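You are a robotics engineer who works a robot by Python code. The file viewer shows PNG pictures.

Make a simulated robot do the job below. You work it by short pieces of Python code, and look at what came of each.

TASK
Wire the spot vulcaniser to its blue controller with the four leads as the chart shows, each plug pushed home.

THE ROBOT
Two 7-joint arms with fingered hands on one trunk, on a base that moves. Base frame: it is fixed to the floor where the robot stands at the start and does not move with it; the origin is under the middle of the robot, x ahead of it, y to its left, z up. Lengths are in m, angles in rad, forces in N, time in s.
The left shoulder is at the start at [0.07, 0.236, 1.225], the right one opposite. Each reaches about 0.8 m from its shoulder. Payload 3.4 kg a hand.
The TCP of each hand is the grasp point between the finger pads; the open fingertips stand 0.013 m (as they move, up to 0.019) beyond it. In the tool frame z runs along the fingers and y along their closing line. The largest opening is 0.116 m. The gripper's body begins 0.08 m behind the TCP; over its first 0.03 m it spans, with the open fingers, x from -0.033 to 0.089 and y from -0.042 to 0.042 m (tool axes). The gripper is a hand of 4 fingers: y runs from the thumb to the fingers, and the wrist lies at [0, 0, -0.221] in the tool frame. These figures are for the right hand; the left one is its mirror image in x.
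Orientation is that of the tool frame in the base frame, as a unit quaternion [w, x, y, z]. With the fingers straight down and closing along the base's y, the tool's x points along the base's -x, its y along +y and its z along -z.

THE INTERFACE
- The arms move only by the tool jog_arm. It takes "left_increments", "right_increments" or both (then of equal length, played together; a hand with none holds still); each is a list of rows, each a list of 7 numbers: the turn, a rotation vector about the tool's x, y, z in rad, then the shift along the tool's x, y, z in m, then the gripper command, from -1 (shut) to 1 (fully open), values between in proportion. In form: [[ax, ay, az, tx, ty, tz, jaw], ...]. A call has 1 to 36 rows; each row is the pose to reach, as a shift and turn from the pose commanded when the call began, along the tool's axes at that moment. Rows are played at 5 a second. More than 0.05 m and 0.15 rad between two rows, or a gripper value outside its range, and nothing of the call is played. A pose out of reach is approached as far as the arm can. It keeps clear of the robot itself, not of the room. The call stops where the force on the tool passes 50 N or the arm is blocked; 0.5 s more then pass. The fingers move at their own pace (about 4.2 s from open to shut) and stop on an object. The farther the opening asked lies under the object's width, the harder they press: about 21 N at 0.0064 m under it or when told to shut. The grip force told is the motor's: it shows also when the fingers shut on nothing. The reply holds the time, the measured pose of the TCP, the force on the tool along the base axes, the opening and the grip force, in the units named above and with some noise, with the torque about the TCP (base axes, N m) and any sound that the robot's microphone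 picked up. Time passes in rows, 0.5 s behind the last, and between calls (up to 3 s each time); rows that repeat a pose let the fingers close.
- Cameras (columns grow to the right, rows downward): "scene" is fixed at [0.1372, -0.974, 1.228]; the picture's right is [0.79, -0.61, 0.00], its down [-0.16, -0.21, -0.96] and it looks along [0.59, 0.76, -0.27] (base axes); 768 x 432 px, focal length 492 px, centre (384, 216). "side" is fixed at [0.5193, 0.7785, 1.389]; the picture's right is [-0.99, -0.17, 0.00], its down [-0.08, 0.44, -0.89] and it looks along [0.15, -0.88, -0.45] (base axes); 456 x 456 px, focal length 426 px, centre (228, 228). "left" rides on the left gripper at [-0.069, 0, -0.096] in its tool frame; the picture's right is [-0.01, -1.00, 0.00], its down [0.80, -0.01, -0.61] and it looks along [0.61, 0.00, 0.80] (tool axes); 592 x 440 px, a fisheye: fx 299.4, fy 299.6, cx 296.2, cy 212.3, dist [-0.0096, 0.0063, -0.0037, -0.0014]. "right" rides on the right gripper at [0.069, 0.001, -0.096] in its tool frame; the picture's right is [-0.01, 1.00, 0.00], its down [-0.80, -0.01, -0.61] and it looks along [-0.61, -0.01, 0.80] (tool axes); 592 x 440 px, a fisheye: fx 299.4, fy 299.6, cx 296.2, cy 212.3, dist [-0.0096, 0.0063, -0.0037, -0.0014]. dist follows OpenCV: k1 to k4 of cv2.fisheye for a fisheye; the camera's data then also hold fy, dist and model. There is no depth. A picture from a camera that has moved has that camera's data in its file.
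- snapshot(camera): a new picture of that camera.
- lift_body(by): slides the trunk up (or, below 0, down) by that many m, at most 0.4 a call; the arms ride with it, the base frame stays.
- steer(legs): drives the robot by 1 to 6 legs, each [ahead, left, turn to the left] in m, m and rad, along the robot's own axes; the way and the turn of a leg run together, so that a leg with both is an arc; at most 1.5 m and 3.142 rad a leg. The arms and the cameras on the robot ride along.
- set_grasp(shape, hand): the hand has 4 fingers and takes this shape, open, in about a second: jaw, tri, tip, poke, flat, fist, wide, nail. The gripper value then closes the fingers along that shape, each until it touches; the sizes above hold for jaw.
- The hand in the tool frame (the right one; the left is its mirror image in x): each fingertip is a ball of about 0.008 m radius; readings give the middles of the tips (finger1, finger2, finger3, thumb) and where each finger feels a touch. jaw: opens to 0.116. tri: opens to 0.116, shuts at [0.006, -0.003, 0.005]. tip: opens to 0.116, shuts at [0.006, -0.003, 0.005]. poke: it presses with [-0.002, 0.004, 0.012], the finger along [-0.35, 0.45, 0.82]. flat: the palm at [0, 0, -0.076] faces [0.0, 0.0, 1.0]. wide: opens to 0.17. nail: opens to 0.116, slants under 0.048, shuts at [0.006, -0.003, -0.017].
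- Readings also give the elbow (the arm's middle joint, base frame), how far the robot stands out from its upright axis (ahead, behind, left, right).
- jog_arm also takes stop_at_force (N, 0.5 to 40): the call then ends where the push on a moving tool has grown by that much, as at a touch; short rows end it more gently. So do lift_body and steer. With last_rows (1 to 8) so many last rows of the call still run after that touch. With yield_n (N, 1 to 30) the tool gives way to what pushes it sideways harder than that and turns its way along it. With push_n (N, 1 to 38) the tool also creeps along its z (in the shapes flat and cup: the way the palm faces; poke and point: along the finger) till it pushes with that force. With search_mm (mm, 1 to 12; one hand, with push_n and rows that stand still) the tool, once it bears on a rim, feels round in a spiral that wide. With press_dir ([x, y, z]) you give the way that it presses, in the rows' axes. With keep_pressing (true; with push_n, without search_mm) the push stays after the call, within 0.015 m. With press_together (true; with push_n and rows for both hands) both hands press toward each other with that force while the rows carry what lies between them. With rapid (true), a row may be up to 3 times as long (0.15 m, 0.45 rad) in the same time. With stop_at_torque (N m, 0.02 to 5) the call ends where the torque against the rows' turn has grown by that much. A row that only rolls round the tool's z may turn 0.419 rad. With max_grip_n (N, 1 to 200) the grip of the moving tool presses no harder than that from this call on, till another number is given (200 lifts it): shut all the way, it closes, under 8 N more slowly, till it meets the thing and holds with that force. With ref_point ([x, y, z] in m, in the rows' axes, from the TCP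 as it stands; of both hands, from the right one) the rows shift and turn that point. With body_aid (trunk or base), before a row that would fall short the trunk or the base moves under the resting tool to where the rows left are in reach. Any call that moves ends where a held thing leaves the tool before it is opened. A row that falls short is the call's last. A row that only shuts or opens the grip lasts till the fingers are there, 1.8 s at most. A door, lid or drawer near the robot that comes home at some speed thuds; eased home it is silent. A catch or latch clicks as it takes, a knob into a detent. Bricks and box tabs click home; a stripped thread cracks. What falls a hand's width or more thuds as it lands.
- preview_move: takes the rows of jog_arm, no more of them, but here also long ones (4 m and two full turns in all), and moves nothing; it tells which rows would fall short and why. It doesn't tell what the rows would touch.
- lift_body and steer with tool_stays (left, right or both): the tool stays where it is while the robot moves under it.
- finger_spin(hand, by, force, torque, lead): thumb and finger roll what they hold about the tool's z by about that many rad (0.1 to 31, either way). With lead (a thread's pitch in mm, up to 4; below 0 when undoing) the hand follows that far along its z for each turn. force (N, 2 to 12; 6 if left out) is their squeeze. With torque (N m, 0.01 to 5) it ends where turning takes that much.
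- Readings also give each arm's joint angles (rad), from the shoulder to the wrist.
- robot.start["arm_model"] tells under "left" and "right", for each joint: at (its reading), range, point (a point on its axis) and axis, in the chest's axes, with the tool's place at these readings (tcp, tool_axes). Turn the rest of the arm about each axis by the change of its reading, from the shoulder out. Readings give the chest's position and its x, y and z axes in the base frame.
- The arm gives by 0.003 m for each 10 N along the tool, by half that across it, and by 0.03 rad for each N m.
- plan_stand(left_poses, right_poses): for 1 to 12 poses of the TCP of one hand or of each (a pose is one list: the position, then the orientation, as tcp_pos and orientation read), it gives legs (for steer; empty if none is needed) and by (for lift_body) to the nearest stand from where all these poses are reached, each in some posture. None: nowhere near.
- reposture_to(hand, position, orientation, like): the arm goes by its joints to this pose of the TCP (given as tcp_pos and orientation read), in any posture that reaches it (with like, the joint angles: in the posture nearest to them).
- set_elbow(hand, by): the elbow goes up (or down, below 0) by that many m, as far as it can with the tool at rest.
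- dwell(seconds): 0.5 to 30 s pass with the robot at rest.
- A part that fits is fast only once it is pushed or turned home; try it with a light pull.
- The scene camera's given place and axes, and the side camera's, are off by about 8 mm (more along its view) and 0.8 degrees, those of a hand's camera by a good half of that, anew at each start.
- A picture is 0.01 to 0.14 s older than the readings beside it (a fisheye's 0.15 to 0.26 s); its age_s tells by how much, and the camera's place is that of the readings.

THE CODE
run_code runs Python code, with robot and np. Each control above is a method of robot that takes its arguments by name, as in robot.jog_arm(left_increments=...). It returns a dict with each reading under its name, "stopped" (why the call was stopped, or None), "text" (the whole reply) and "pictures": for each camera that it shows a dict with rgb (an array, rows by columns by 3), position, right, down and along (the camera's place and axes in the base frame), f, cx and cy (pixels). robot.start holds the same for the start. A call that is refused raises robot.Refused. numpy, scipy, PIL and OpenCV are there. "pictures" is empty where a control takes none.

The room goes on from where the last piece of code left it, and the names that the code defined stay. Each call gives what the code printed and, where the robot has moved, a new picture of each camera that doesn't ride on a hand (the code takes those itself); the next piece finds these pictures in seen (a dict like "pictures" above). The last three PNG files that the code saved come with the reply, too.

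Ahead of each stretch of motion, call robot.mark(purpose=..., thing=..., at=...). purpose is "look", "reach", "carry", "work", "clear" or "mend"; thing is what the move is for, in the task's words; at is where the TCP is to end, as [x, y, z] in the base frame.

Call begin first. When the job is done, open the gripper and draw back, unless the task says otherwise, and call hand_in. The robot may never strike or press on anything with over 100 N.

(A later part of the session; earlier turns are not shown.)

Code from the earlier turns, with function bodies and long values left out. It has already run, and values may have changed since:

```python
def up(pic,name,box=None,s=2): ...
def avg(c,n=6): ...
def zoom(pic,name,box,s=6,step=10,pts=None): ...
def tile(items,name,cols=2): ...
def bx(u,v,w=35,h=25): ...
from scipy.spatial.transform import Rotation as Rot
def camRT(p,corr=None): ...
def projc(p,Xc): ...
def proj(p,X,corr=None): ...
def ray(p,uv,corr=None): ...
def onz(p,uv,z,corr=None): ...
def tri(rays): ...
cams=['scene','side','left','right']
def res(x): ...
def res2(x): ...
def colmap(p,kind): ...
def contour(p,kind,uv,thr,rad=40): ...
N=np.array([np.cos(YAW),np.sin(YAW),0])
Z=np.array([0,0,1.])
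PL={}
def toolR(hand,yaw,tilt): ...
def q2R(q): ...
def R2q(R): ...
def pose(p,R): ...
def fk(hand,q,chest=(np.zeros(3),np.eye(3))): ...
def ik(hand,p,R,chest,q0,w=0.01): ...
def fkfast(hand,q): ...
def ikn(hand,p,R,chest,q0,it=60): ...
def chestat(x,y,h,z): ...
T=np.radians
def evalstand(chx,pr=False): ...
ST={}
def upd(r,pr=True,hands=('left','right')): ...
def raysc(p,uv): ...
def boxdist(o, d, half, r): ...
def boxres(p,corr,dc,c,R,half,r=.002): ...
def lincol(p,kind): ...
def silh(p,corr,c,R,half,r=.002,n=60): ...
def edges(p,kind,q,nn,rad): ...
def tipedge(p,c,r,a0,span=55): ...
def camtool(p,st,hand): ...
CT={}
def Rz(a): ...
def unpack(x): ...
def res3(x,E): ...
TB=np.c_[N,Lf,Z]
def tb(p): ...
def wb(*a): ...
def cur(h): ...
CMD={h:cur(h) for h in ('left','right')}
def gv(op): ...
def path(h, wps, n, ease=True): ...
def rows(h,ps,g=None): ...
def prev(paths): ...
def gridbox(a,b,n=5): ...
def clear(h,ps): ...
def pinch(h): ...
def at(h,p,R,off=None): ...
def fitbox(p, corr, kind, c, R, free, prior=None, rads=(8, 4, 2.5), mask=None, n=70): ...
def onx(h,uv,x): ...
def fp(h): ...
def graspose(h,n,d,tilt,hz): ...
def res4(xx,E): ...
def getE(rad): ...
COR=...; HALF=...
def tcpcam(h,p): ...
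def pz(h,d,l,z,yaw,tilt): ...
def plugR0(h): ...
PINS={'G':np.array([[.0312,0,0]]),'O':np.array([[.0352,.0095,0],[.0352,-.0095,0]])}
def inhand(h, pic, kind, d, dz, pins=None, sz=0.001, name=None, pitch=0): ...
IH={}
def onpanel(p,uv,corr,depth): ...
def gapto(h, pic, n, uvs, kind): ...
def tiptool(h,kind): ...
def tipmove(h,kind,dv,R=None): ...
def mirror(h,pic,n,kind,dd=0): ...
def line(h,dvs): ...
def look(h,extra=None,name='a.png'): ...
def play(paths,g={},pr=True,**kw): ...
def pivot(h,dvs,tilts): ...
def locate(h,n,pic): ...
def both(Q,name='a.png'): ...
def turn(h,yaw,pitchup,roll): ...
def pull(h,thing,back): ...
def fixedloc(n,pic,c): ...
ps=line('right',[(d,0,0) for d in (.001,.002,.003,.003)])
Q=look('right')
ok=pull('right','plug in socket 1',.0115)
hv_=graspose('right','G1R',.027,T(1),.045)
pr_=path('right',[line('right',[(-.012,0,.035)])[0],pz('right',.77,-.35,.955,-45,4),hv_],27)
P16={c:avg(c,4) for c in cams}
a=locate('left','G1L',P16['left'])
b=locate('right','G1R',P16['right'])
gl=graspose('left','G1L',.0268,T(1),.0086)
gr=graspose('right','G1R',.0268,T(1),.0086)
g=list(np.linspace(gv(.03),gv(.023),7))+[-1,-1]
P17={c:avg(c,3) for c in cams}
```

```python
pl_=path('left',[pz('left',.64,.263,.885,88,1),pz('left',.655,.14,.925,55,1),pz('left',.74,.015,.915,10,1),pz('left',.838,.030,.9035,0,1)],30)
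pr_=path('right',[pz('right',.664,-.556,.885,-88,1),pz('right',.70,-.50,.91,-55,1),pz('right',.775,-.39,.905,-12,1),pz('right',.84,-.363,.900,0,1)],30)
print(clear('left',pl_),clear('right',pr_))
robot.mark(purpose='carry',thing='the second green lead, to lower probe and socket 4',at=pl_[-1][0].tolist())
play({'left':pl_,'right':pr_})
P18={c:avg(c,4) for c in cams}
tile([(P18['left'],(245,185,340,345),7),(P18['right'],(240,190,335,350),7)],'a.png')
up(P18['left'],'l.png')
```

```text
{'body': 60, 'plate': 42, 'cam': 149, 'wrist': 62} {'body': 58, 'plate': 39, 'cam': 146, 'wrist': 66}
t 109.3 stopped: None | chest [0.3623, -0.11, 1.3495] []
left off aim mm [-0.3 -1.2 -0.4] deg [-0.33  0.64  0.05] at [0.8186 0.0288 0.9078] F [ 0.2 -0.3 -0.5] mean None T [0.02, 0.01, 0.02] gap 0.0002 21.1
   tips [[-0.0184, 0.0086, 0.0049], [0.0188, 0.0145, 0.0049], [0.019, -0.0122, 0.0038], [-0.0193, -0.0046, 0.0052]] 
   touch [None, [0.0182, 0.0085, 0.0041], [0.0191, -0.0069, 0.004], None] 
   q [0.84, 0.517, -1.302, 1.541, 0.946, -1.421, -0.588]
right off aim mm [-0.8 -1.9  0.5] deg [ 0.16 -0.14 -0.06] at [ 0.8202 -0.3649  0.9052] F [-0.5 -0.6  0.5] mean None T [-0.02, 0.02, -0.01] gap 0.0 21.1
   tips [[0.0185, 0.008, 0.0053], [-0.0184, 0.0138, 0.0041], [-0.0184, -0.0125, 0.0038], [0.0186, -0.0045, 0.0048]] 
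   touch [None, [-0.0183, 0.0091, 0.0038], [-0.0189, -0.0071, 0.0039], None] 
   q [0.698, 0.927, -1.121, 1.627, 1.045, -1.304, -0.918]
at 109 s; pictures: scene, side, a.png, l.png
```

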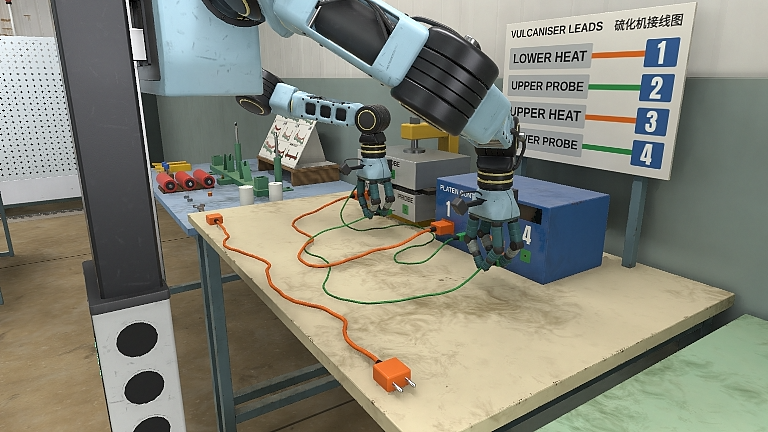

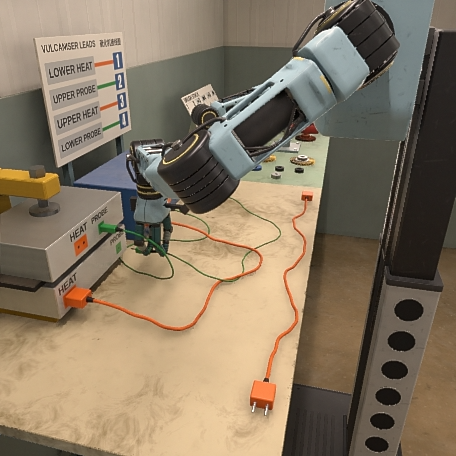

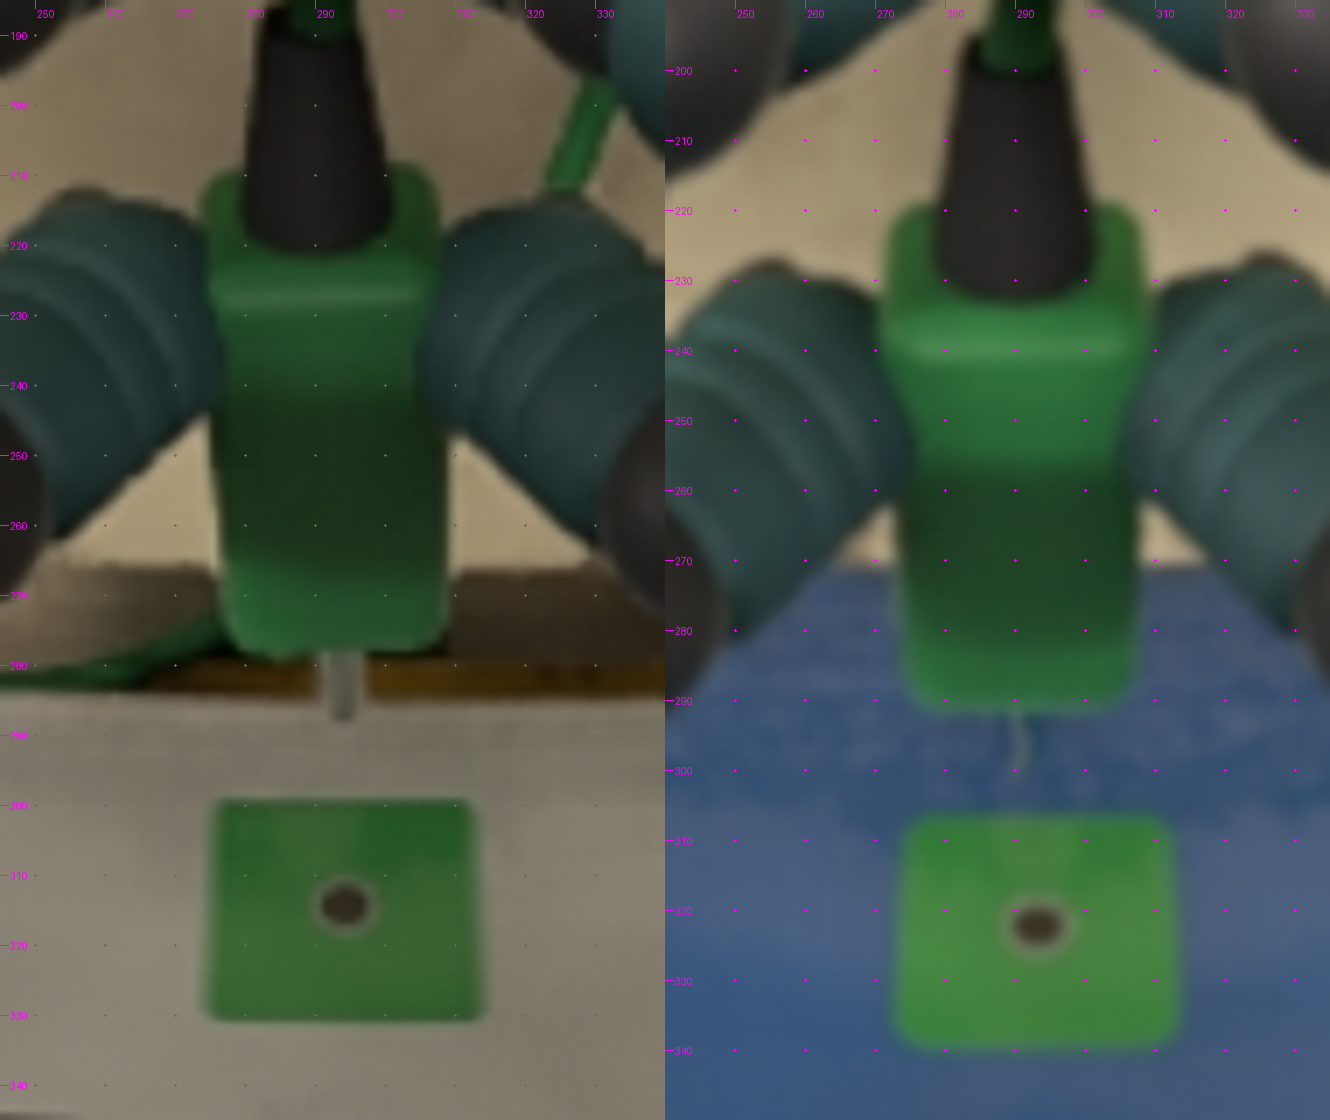

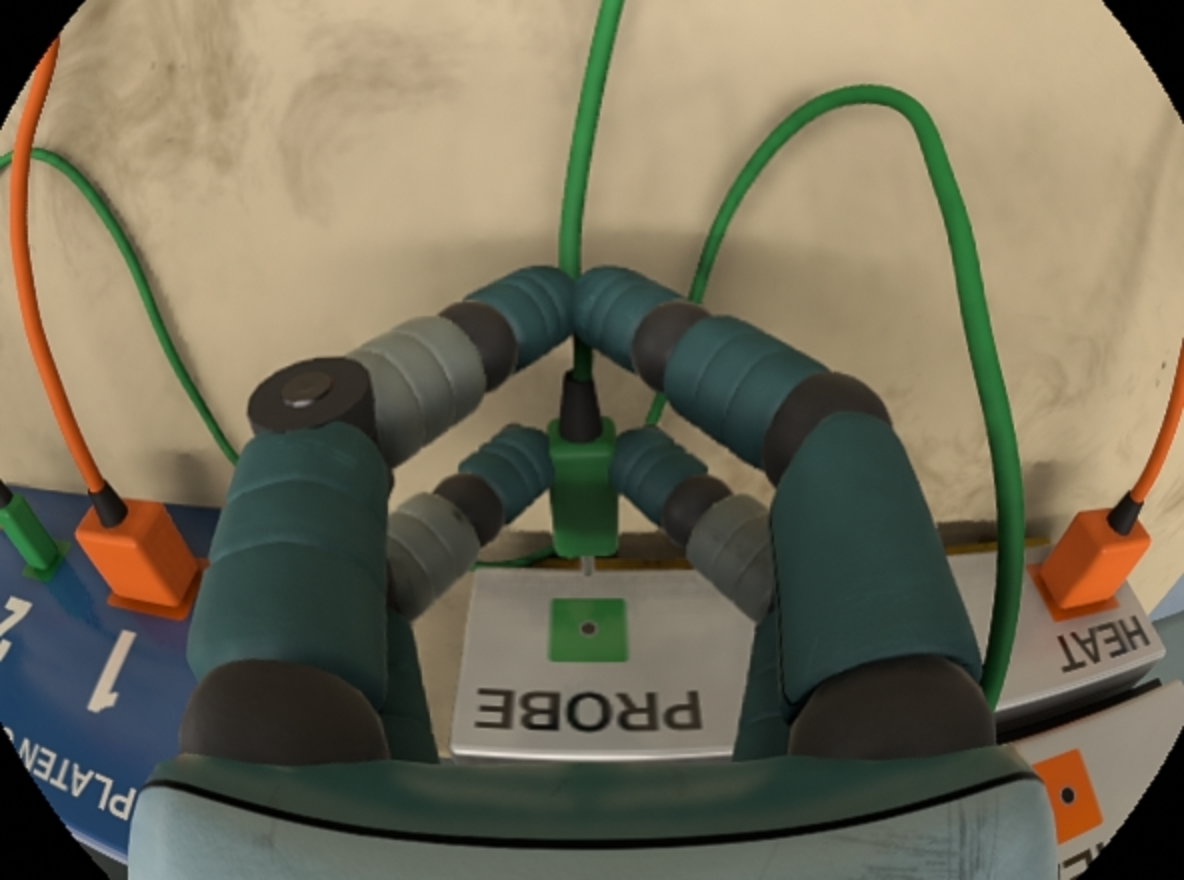

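```python
IH['left']=inhand('left',P17['left'],'G',.0265,.0073,[(294,284.6)])
IH['right']=inhand('right',P18['right'],'G',.0265,.0073,[(290.6,297.4)])
gL=gapto('left',P18['left'],'LP',[(294.2,314.3)],'G');gR=gapto('right',P18['right'],'4',[(293.2,322.3)],'G')
def ypr(h,pic):
    p,R=tcpcam(h,pic);return Rot.from_matrix(TB.T@R@IH[h][1]).as_euler('ZYX',degrees=True)*[1,-1,1]
yl,yr=ypr('left',P18['left']),ypr('right',P18['right'])
assert abs(yl).max()<4 and abs(yr).max()<4
tl=tipmove('left','G',gL-[.005,0,0],turn('left',-yl[0],1.5-yl[1],0));tr=tipmove('right','G',gR-[.005,0,-.0005],turn('right',-yr[0],1.5-yr[1],0))
print(clear('left',[(tl[0]+N*.017,tl[1])]),clear('right',[(tr[0]+N*.017,tr[1])]))
robot.mark(purpose='carry',thing='the second green lead, to lower probe and socket 4',at=tl[0].tolist())
play({'left':path('left',[tl],5),'right':path('right',[tr],5)},pr=False)
P19={c:avg(c,4) for c in cams}
def pinpx(h,kind): c,R,_=IH[h];return proj(CT[h],c+PINS[kind]@R.T,COR[h])
tile([(P19['left'],(255,245,330,320),9,pinpx('left','G')),(P19['right'],(250,255,325,330),9,pinpx('right','G'))],'a.png')
```

```text
left roll,pitchup,yaw [-1.8  0.6  2.3] shift mm [ 1.4 -0.8  1. ] c [0.0296 0.0004 0.0062] n 75 med 0.24 pins [[294.1975 284.8904]]
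right roll,pitchup,yaw [-1.2  1.  -0.9] shift mm [-0.3  0.7 -0.1] c [-0.0279  0.0006  0.0073] n 78 med 0.23 pins [[290.814  297.5483]]
left tcp cam [0.8165 0.0284 0.907 ] read [0.8186 0.0288 0.9078] cmd [0.8189 0.03   0.9082]
  holes [[0.9099 0.0295 0.8987]] tips [[0.8756 0.0292 0.9016]] plug ypr [ 2.5  1.  -2.3]
  gap mm [34.3  0.3 -2.9]
right tcp cam [ 0.8186 -0.3639  0.9059] read [ 0.8202 -0.3649  0.9052] cmd [ 0.8209 -0.363   0.9047]
  holes [[ 0.9088 -0.3631  0.8961]] tips [[ 0.8762 -0.3637  0.9004]] plug ypr [-0.8  2.2 -0.9]
  gap mm [32.7  0.6 -4.3]
{'body': 13, 'plate': -4, 'cam': 102, 'wrist': 17} {'body': 12, 'plate': -4, 'cam': 100, 'wrist': 29}
t 111.3 stopped: None | chest [0.3626, -0.11, 1.3491] []
left off aim mm [1.1 0.1 1.3] deg [-0.04  0.1  -0.01] at [0.8494 0.0329 0.9061] F [ 0.1  0.6 -1.2] mean None T [-0.01, -0.01, -0.04] gap 0.0002 21.3
right off aim mm [-0.3 -2.5 -0.1] deg [-0.21 -0.37  0.01] at [ 0.8483 -0.3657  0.9015] F [-0.9 -0.5  0. ] mean None T [-0.02, 0.0, 0.03] gap 0.0 21.0
at 111 s; pictures: scene, side, a.png
```

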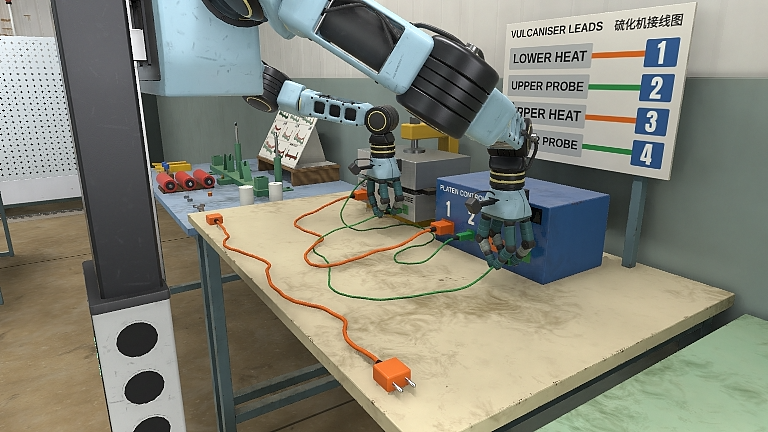

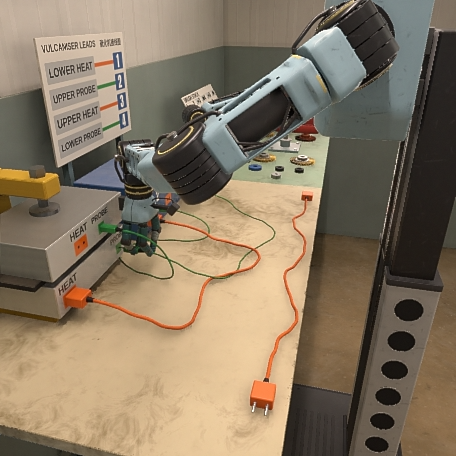

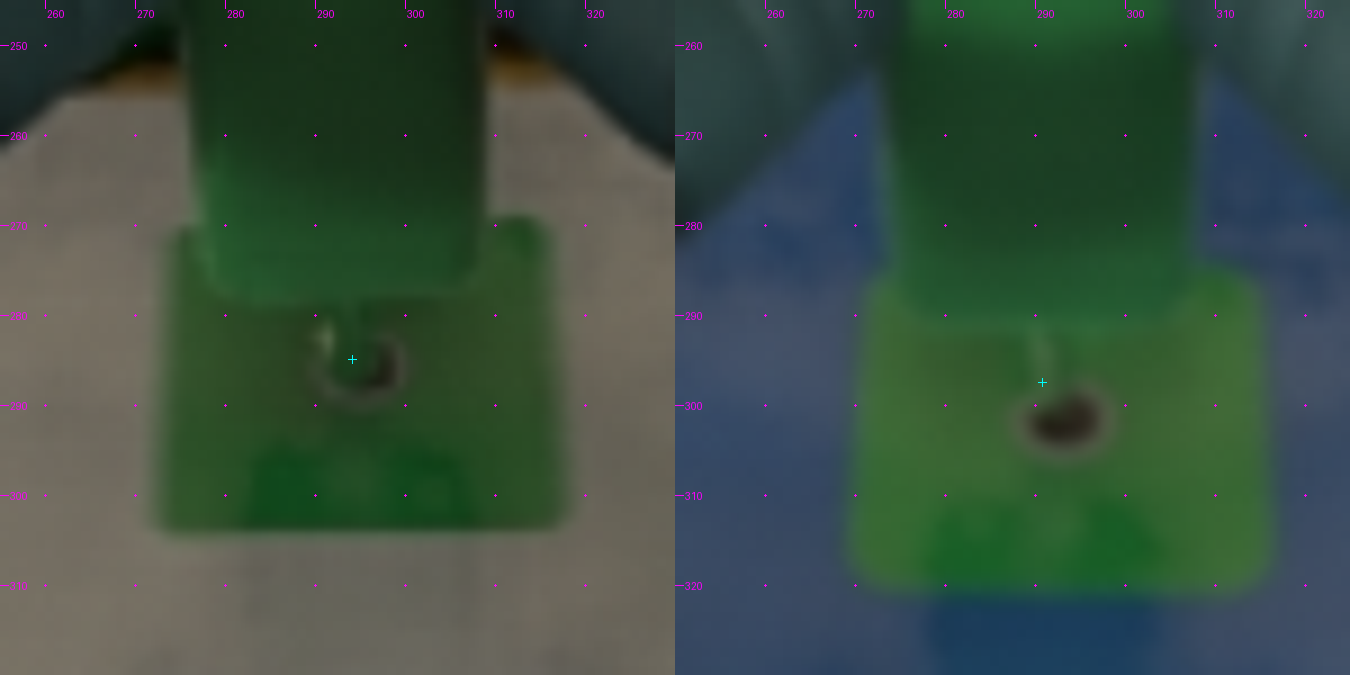

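```python
def gap2(h,pic,n,uvs,kind):
    p,_=tcpcam(h,pic);m=(p+cur(h)[0]-N*.0007+CMD[h][0]-N*.0015)/3
    return gapto(h,dict(pic,position=pic['position']+N*((m-p)@N)),n,uvs,kind)
gL=gap2('left',P19['left'],'LP',[(295,285.7)],'G')
dl,dz=gL[1],gL[2]
assert abs(dz)<.003
ps=line('left',[(0,dl,dz)]+[(d,dl,dz) for d in np.linspace(.001,gL[0]+.004,6)])
robot.mark(purpose='work',thing='green plug into the lower probe socket',at=(ps[-1][0]+N*.008).tolist())
play({'left':ps},stop_at_force=5)
Q=look('left');print(clear('left',[cur('left')]))
tile([(Q['left'],(255,245,330,320),9,pinpx('left','G')),(Q['side'],bx(125,235,35,35),9)],'a.png')
```

```text
left tcp cam [0.8477 0.031  0.9032] read [0.8494 0.0329 0.9061] cmd [0.8482 0.0328 0.9048]
  holes [[0.9099 0.0297 0.8972]] tips [[0.9069 0.0294 0.8989]] plug ypr [-0.   2.1 -1.9]
  gap mm [ 3.   0.3 -1.7]
t 113.3 stopped: None | chest [0.3616, -0.11, 1.3501] []
left off aim mm [-0.7 -0.6  0.6] deg [-0.04  0.1  -0.01] at [0.8545 0.0325 0.9037] F [-4.  -0.  -0.6] mean None T [0.01, 0.03, 0.0] gap 0.0002 21.2
   tips [[-0.0192, 0.0087, 0.005], [0.0185, 0.0128, 0.004], [0.019, -0.0122, 0.0038], [-0.0193, -0.0046, 0.0052]] 
   touch [None, [0.0178, 0.0094, 0.0036], [0.0192, -0.0075, 0.004], None] 
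   q [0.902, 0.45, -1.326, 1.37, 0.979, -1.372, -0.71]
{'body': 24, 'plate': 6, 'cam': 113, 'wrist': 27}
at 113 s; pictures: scene, side, a.png
```

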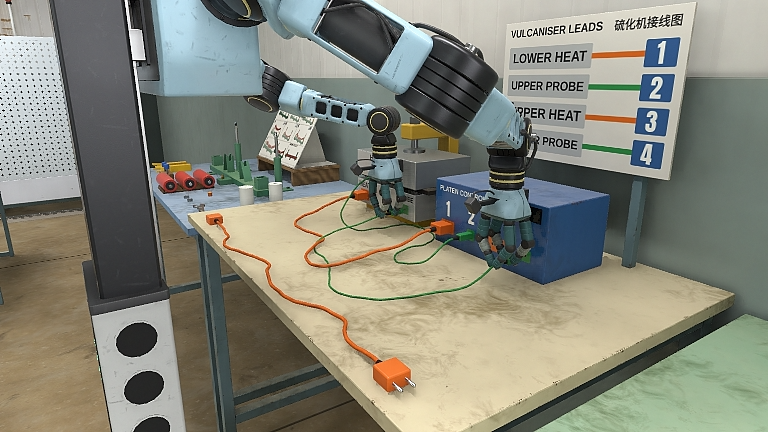

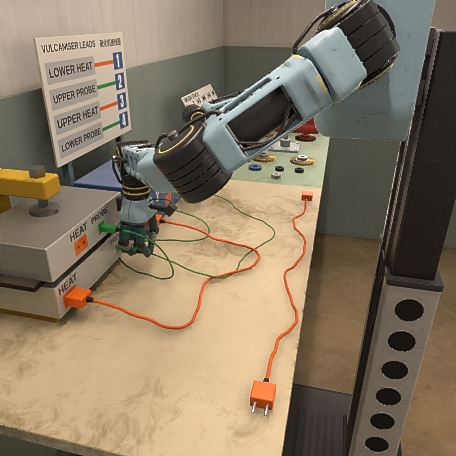

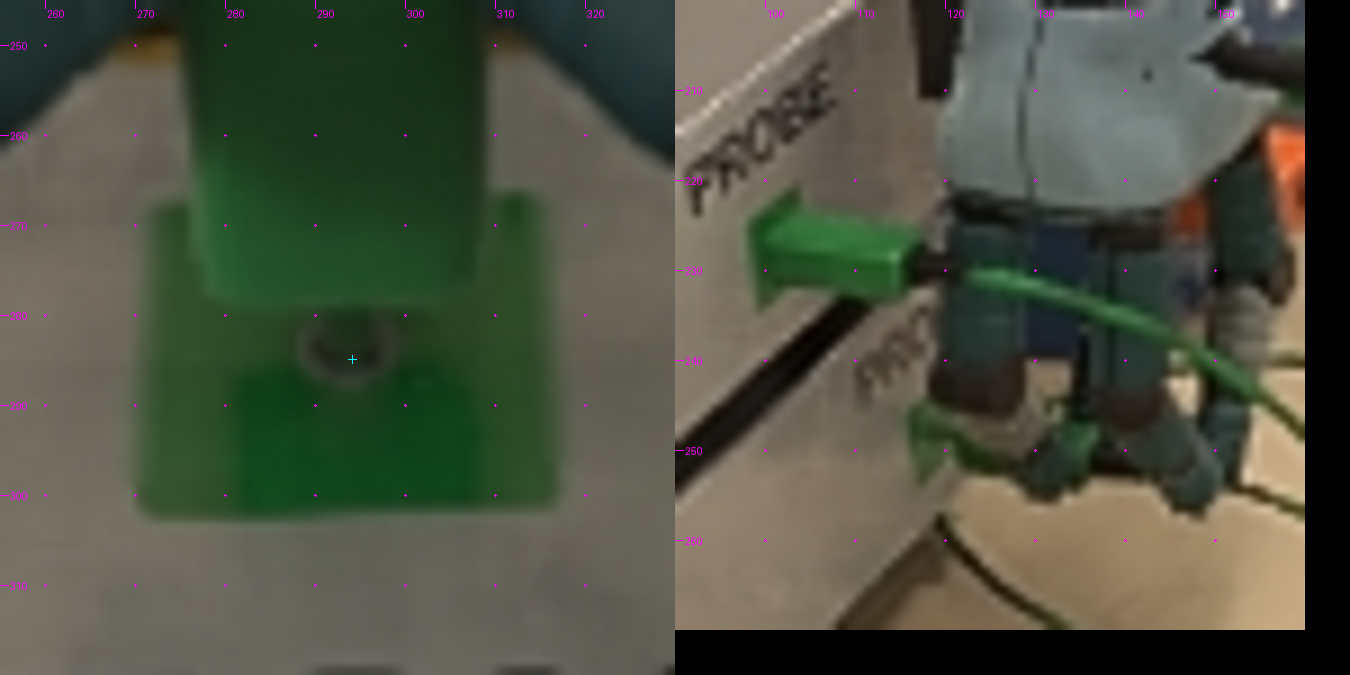

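```python
u=np.linspace(0,1,13)[1:]
ps=pivot('left',[(.0148*k,-.0002,.0018*min(1,4*k)) for k in u],2*np.clip(2*u-.4,0,1))
r=play({'left':ps+ps[-1:]},stop_at_force=15)
Q=look('left');print(clear('left',[cur('left')]))
tile([(Q['left'],(255,235,330,310),9),(Q['side'],bx(125,235,35,35),9)],'a.png')
```

```text
t 116.4 stopped: None | chest [0.3597, -0.1101, 1.3505] ['heard: snap']
left off aim mm [-6.5 -0.5 -1.7] deg [0.09 0.84 0.23] at [0.8634 0.0324 0.9025] F [-17.    0.7   2.1] mean None T [0.02, 0.03, 0.05] gap 0.0002 21.3
   tips [[-0.0192, 0.009, 0.0059], [0.0185, 0.0128, 0.004], [0.019, -0.0122, 0.0038], [-0.0193, -0.0046, 0.0052]] 
   touch [None, [0.0181, 0.0085, 0.0032], [0.0185, -0.0077, 0.0041], None] 
   q [0.913, 0.428, -1.323, 1.325, 0.97, -1.354, -0.73]
{'body': 17, 'plate': 0, 'cam': 106, 'wrist': 20}
at 116 s; pictures: scene, side, a.png
```

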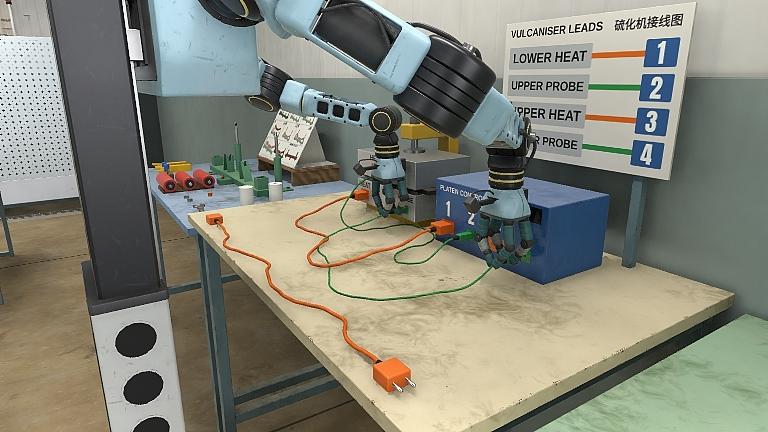

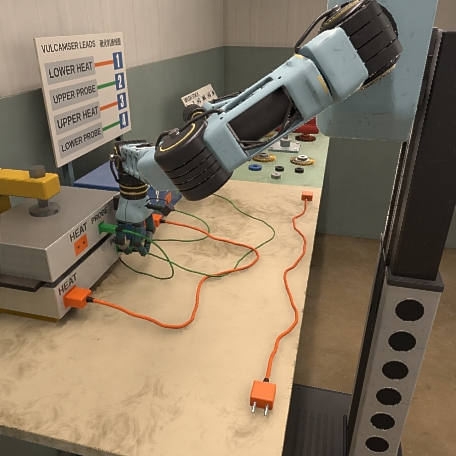

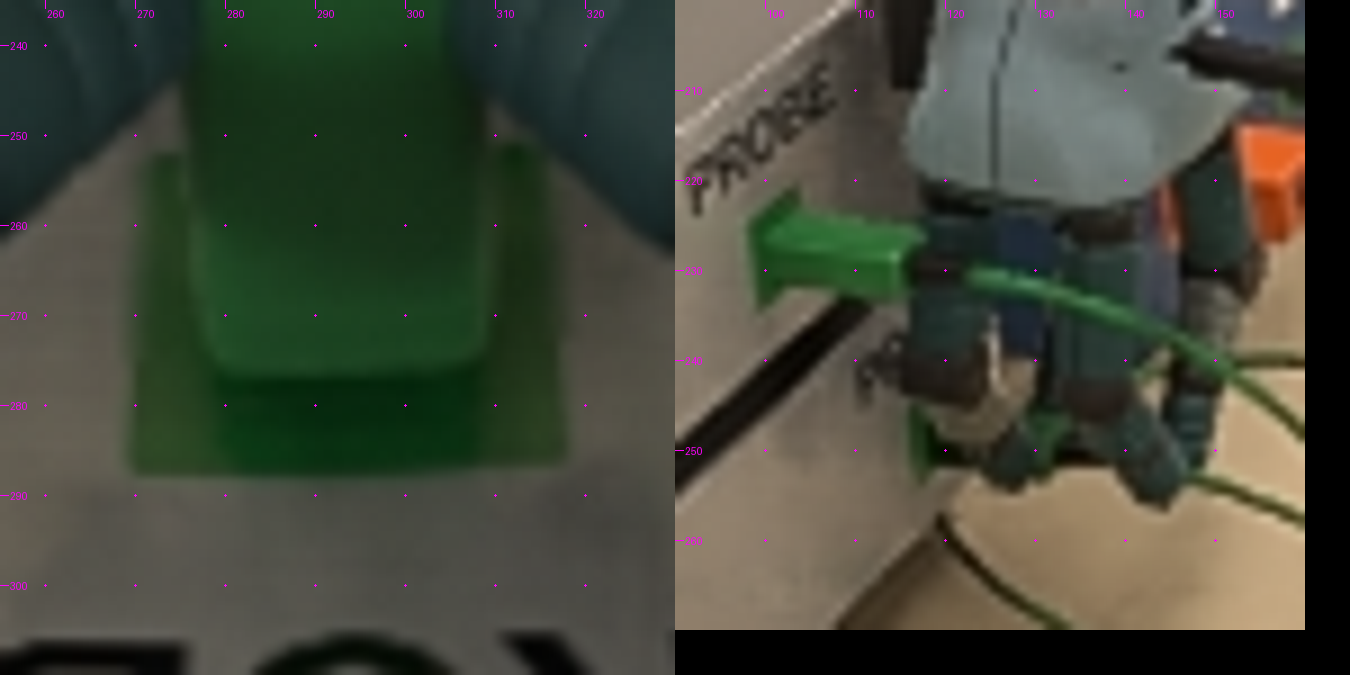

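```python
ok=pull('left','lower probe plug',.0102)
assert ok
fixedloc('O1L',Q['side'],'side')
robot.mark(purpose='clear',thing='lower probe plug',at=(CMD['left'][0]+wb(.0015,0,.0005)).tolist())
play({'left':line('left',[(.0015,0,.0005)]*2)},{'left':[-1,gv(.028)]})
assert ST['left_finger_gap']>.023
hv_=graspose('left','O1L',.0165,T(4),.048)
pl_=path('left',[line('left',[(-.03,0,.014)])[0],pz('left',.76,.03,.94,10,3),pz('left',.62,.2,.935,58,4),hv_],31)
print(clear('left',pl_));pv=robot.preview_move(left_increments=rows('left',pl_))['text'];print(pv)
assert 'every row is in reach' in pv
robot.mark(purpose='reach',thing='left plug of the near orange heat lead',at=hv_[0].tolist())
play({'left':pl_},{'left':np.interp(np.arange(31),[12,26],[gv(.028),gv(.052)])})
P20={c:avg(c,4) for c in cams}
tile([(P20['left'],(180,40,405,265),3),(P20['right'],(250,255,325,330),9,pinpx('right','G'))],'a.png')
```

```text
t 117.4 stopped: None | chest [0.3649, -0.111, 1.3495] []
left off aim mm [ 3.1 -0.8 -1. ] deg [-0.12  0.37  0.1 ] at [0.8628 0.0322 0.9032] F [4.4 0.  0.8] mean [3.  0.2 0.8] T [0.01, 0.0, 0.01] gap 0.0002 20.8
pull 4.409952295104313 gave 0.000682033215313238
O1L [0.5115 0.3406 0.8611] [0.5114 0.34   0.8611] 90.11265567908347 38 0.1360452452541263
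t 119.4 stopped: None | chest [0.3632, -0.1106, 1.3491] []
left off aim mm [ 0.4 -0.5 -1.4] deg [-0.01  0.49  0.22] at [0.8616 0.0325 0.9033] F [0.8 0.7 0.2] mean None T [-0.02, -0.01, 0.01] gap 0.0283 0.0
   tips [[-0.0188, 0.0225, 0.0049], [0.019, 0.0218, 0.0047], [0.0187, -0.0218, 0.0044], [-0.019, -0.0232, 0.0047]] 
   touch None 
   q [0.902, 0.454, -1.323, 1.375, 0.956, -1.356, -0.705]
{'body': 24, 'plate': 8, 'cam': 114, 'wrist': 30}
every row is in reach
left fingertips at the last pose, as now bent (base frame): [[0.557, 0.26, 0.896], [0.559, 0.298, 0.898], [0.515, 0.301, 0.898], [0.512, 0.263, 0.896]]
t 126.7 stopped: None | chest [0.3611, -0.1096, 1.3491] []
left off aim mm [ 0.2 -0.3 -0.2] deg [-0.29  0.46  0.13] at [0.5118 0.322  0.902 ] F [ 0.4 -0.9 -0.2] mean None T [0.02, 0.0, 0.03] gap 0.0515 0.0
   tips [[-0.0186, 0.0337, 0.005], [0.02, 0.034, 0.0044], [0.0189, -0.0341, 0.0049], [-0.0198, -0.0346, 0.0051]] 
   touch None 
   q [0.185, 1.831, -1.452, 2.325, 0.543, -0.625, 1.127]
at 127 s; pictures: scene, side, a.png
```

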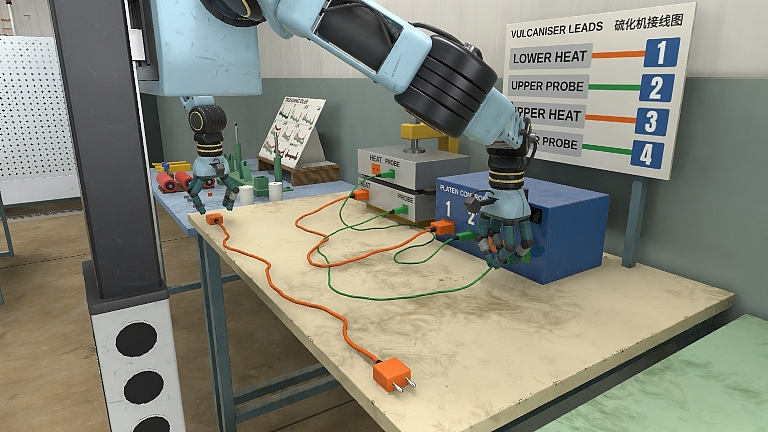

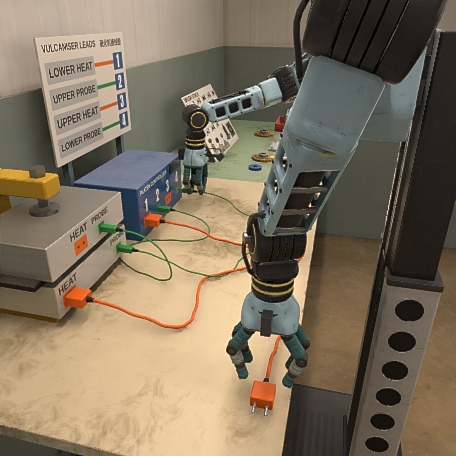

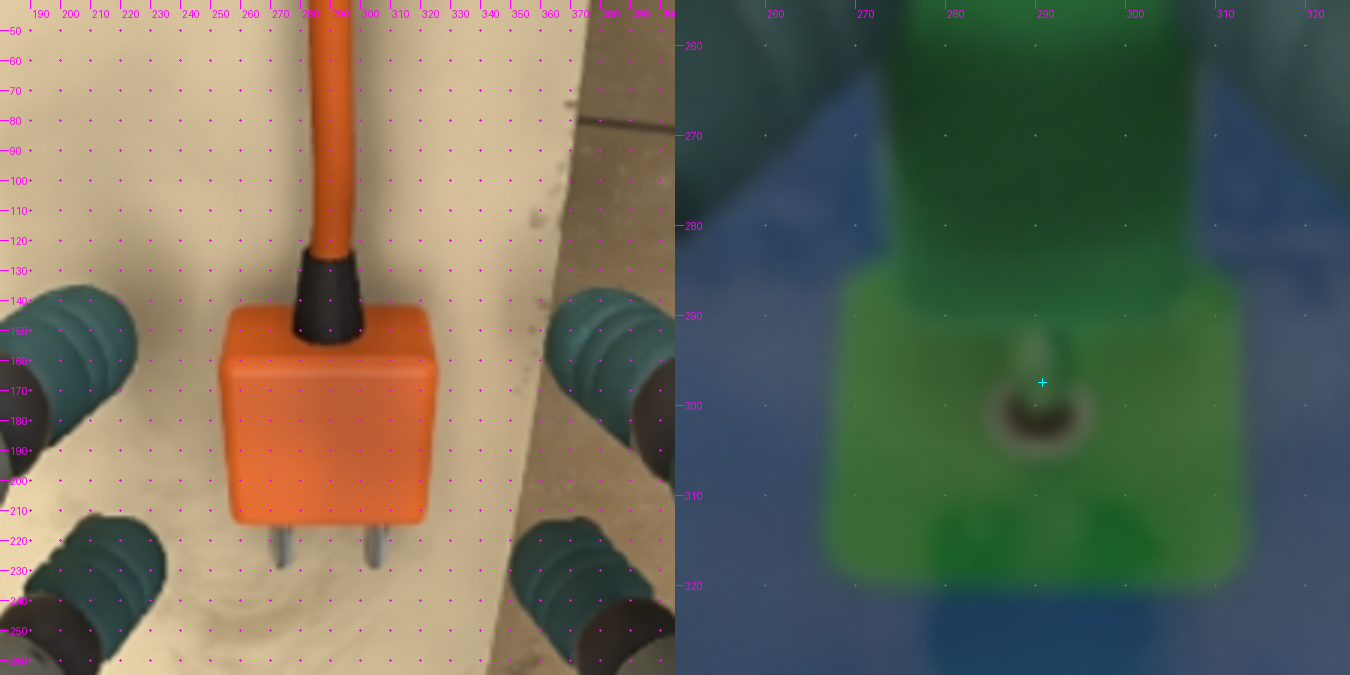

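```python
gR=gap2('right',P20['right'],'4',[(290.7,301.0)],'G')
dl,dz=gR[1],gR[2]+.0008
assert abs(dz)<.002
d0=tb(cur('right')[0])[0]
ps=line('right',[(0,dl,dz)]+[(d,dl,dz) for d in np.linspace(.001,gR[0]+.004,6)])
robot.mark(purpose='work',thing='green plug into socket 4',at=(ps[-1][0]+N*.008).tolist())
r=play({'right':ps},stop_at_force=5.5,pr=False)
adv=tb(cur('right')[0])[0]-d0;print(adv)
if r['stopped'] is None and tb(r['right_force'])[0]>-5.5 and adv>gR[0]+.001:
    u=np.linspace(0,1,13)[1:]
    ps=pivot('right',[(.0145*k,0,.0010*min(1,4*k)) for k in u],3*np.clip(2*u-.2,0,1))
    r=play({'right':ps+ps[-1:]},stop_at_force=15)
Q=look('right');print(clear('right',[cur('right')]))
```

```text
right tcp cam [ 0.8474 -0.365   0.9024] read [ 0.8479 -0.3633  0.9026] cmd [ 0.8486 -0.3632  0.9016]
  holes [[ 0.9088 -0.3641  0.8958]] tips [[ 0.9049 -0.364   0.8964]] plug ypr [ 0.   1.7 -1.3]
  gap mm [ 3.9 -0.1 -0.5]
t 128.5 stopped: None | chest [0.3606, -0.11, 1.3491] []
right off aim mm [-1.3 -0.4  2.2] deg [-0.32 -0.37  0.01] at [ 0.8553 -0.3637  0.904 ] F [-2.5 -1.2 -0.9] mean None T [0.0, 0.06, -0.07] gap 0.0 21.2
0.007356150047323484
t 131.3 stopped: None | chest [0.3603, -0.1085, 1.3492] ['heard: snap']
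right off aim mm [-5.2 -0.2  0.3] deg [-0.08 -0.   -0.11] at [ 0.8656 -0.3635  0.9021] F [-9.5 -1.9 -3.1] mean None T [0.02, 0.15, -0.04] gap 0.0 21.1
   tips [[0.0185, 0.008, 0.0053], [-0.0198, 0.0139, 0.0038], [-0.0184, -0.0125, 0.0038], [0.0185, -0.0042, 0.0054]] 
   touch [None, [-0.0178, 0.0091, 0.0031], [-0.0198, -0.0065, 0.0047], None] 
   q [0.766, 0.799, -1.114, 1.415, 1.033, -1.286, -1.028]
{'body': 16, 'plate': -1, 'cam': 105, 'wrist': 34}
at 131 s; pictures: scene, side, a.png
```

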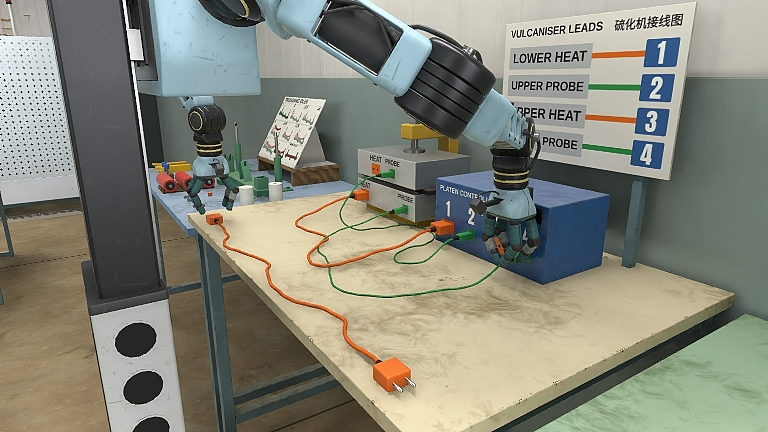

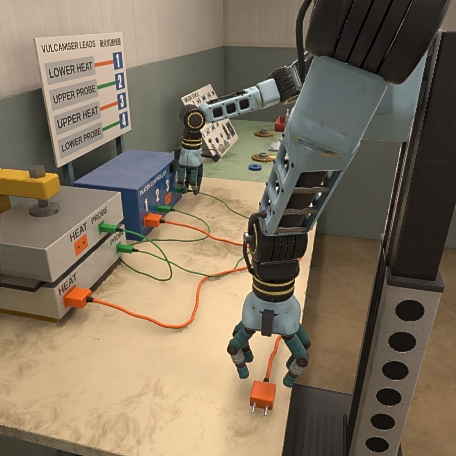

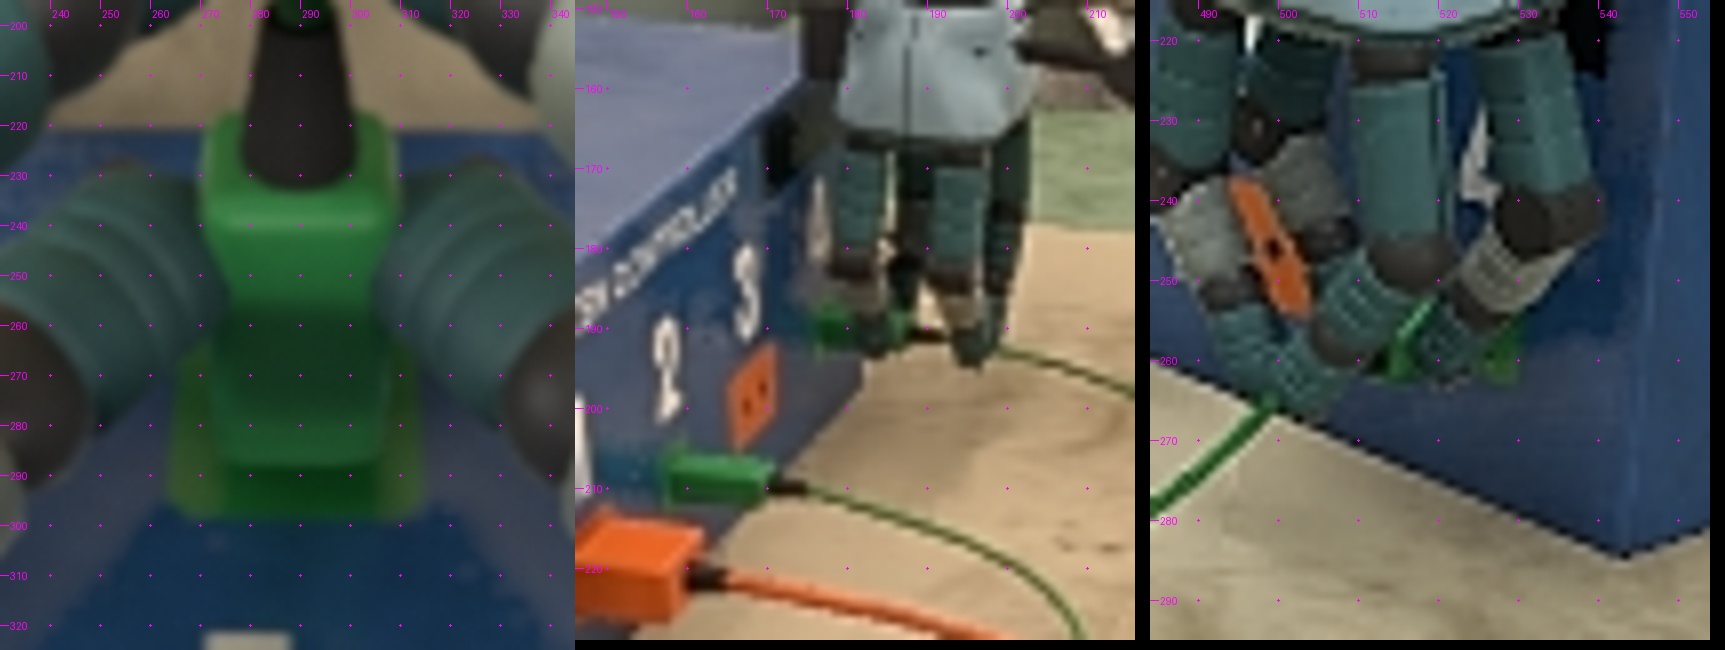

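```python
ok=pull('right','plug in socket 4',.0064)
assert ok
fixedloc('O1R',Q['scene'],'scene')
robot.mark(purpose='clear',thing='plug in socket 4',at=(CMD['right'][0]+wb(.001,0,0)).tolist())
play({'right':line('right',[(.001,0,-.0005)]*2)},{'right':[-1,gv(.03)]},pr=False)
assert ST['right_finger_gap']>.024
hv_=graspose('right','O1R',.0165,T(9),.05)
pr_=path('right',[line('right',[(-.02,0,.026)])[0],pz('right',.68,-.44,.935,-45,6),hv_],24)
print(clear('right',pr_));pv=robot.preview_move(right_increments=rows('right',pr_))['text'];print(pv)
assert 'every row is in reach' in pv
robot.mark(purpose='reach',thing='right plug of the near orange heat lead',at=hv_[0].tolist())
play({'right':pr_},{'right':np.interp(np.arange(24),[5,20],[gv(.03),gv(.052)])})
P21={c:avg(c,4) for c in cams}
a=locate('left','O1L',P21['left']);b=locate('right','O1R',P21['right'])
tile([a[0],b[0]],'a.png')
```

```text
t 132.4 stopped: None | chest [0.3626, -0.1098, 1.3497] []
right off aim mm [ 0.4 -1.2  1.8] deg [ 0.04 -0.22  0.01] at [ 0.8649 -0.3645  0.9036] F [ 2.  -1.7 -2.7] mean [-0.1 -1.4 -2.4] T [-0.03, 0.13, -0.06] gap 0.0 20.7
pull 2.0440180526028238 gave 0.0007264788308415371
Traceback (most recent call last):
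  File "code53", line 3, in <module>
    assert ok
           ^^
AssertionError
at 132 s; pictures: scene, side
```

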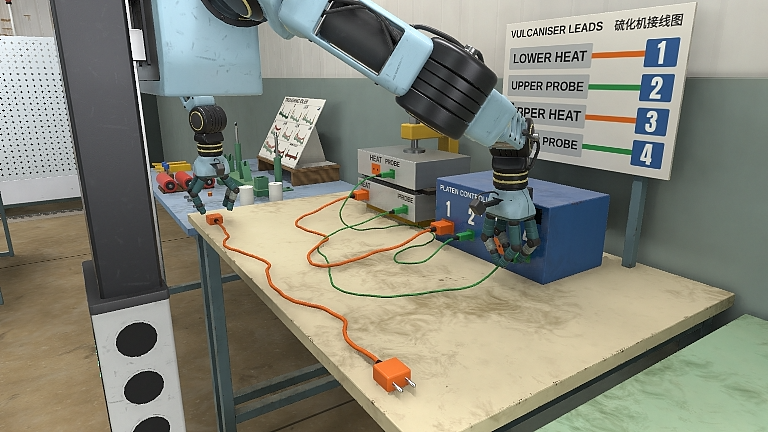

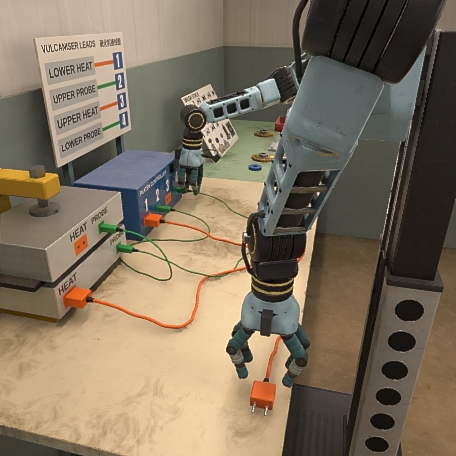

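```python
r=play({'right':line('right',[(-.0012,0,-.0005)]*2)},pr=False)
assert tb(r['right_force'])[0]>3
fixedloc('O1R',Q['scene'],'scene')
robot.mark(purpose='clear',thing='plug in socket 4',at=(CMD['right'][0]+wb(.001,0,0)).tolist())
play({'right':line('right',[(.001,0,0)]*2)},{'right':[-1,gv(.03)]},pr=False)
assert ST['right_finger_gap']>.024
hv_=graspose('right','O1R',.0165,T(9),.05)
pr_=path('right',[line('right',[(-.02,0,.026)])[0],pz('right',.68,-.44,.935,-45,6),hv_],24)
print(clear('right',pr_));pv=robot.preview_move(right_increments=rows('right',pr_))['text'];print(pv)
assert 'every row is in reach' in pv
robot.mark(purpose='reach',thing='right plug of the near orange heat lead',at=hv_[0].tolist())
play({'right':pr_},{'right':np.interp(np.arange(24),[5,20],[gv(.03),gv(.052)])})
P21={c:avg(c,4) for c in cams}
a=locate('left','O1L',P21['left']);b=locate('right','O1R',P21['right'])
tile([a[0],b[0]],'a.png')
```

```text
t 133.0 stopped: None | chest [0.3625, -0.1096, 1.3493] []
right off aim mm [ 1.4 -1.   2. ] deg [ 0.04 -0.22  0.01] at [ 0.8646 -0.3643  0.9033] F [ 3.5 -1.7 -3.1] mean None T [0.04, 0.13, -0.08] gap 0.0 21.0
O1R [ 0.5116 -0.5031  0.8611] [ 0.5114 -0.5028  0.8611] -89.09202389621058 36 0.17570755337096894
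t 134.9 stopped: None | chest [0.3602, -0.1088, 1.3484] []
right off aim mm [ 0.6 -0.2  0.7] deg [-0.07 -0.34  0.01] at [ 0.8648 -0.3635  0.902 ] F [-0.3  0.1 -0.1] mean None T [0.04, 0.0, 0.01] gap 0.0306 0.1
{'body': 20, 'plate': 5, 'cam': 109, 'wrist': 41}
every row is in reach
right fingertips at the last pose, as now bent (base frame): [[0.496, -0.508, 0.895], [0.494, -0.546, 0.9], [0.447, -0.543, 0.9], [0.45, -0.507, 0.894]]
t 140.8 stopped: None | chest [0.3597, -0.1095, 1.349] []
right off aim mm [-0.8 -2.5 -1.1] deg [-0.08 -0.28  0.14] at [ 0.5105 -0.487   0.9014] F [ 0.1 -0.5  0.2] mean None T [-0.03, 0.0, 0.04] gap 0.0516 0.1
   tips [[0.0188, 0.0329, 0.0046], [-0.019, 0.0334, 0.0043], [-0.0188, -0.034, 0.0034], [0.0182, -0.0342, 0.0051]] 
   touch None 
   q [0.169, 1.794, -1.449, 2.358, 0.41, -0.766, 1.234]
O1L [0.5127 0.3383 0.8619] was [0.5115 0.3406 0.8611] yaw 90.07379678012154 64 0.12 tcp cam [0.5106 0.3206 0.9008] read [0.5103 0.3213 0.9013] cmd [0.5116 0.3223 0.9022]
O1R [ 0.5117 -0.5034  0.8611] was [ 0.5116 -0.5031  0.8611] yaw -90.03917889606655 65 0.18 tcp cam [ 0.5105 -0.488   0.9015] read [ 0.5105 -0.487   0.9014] cmd [ 0.5113 -0.4846  0.9025]
at 141 s; pictures: scene, side, a.png
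```

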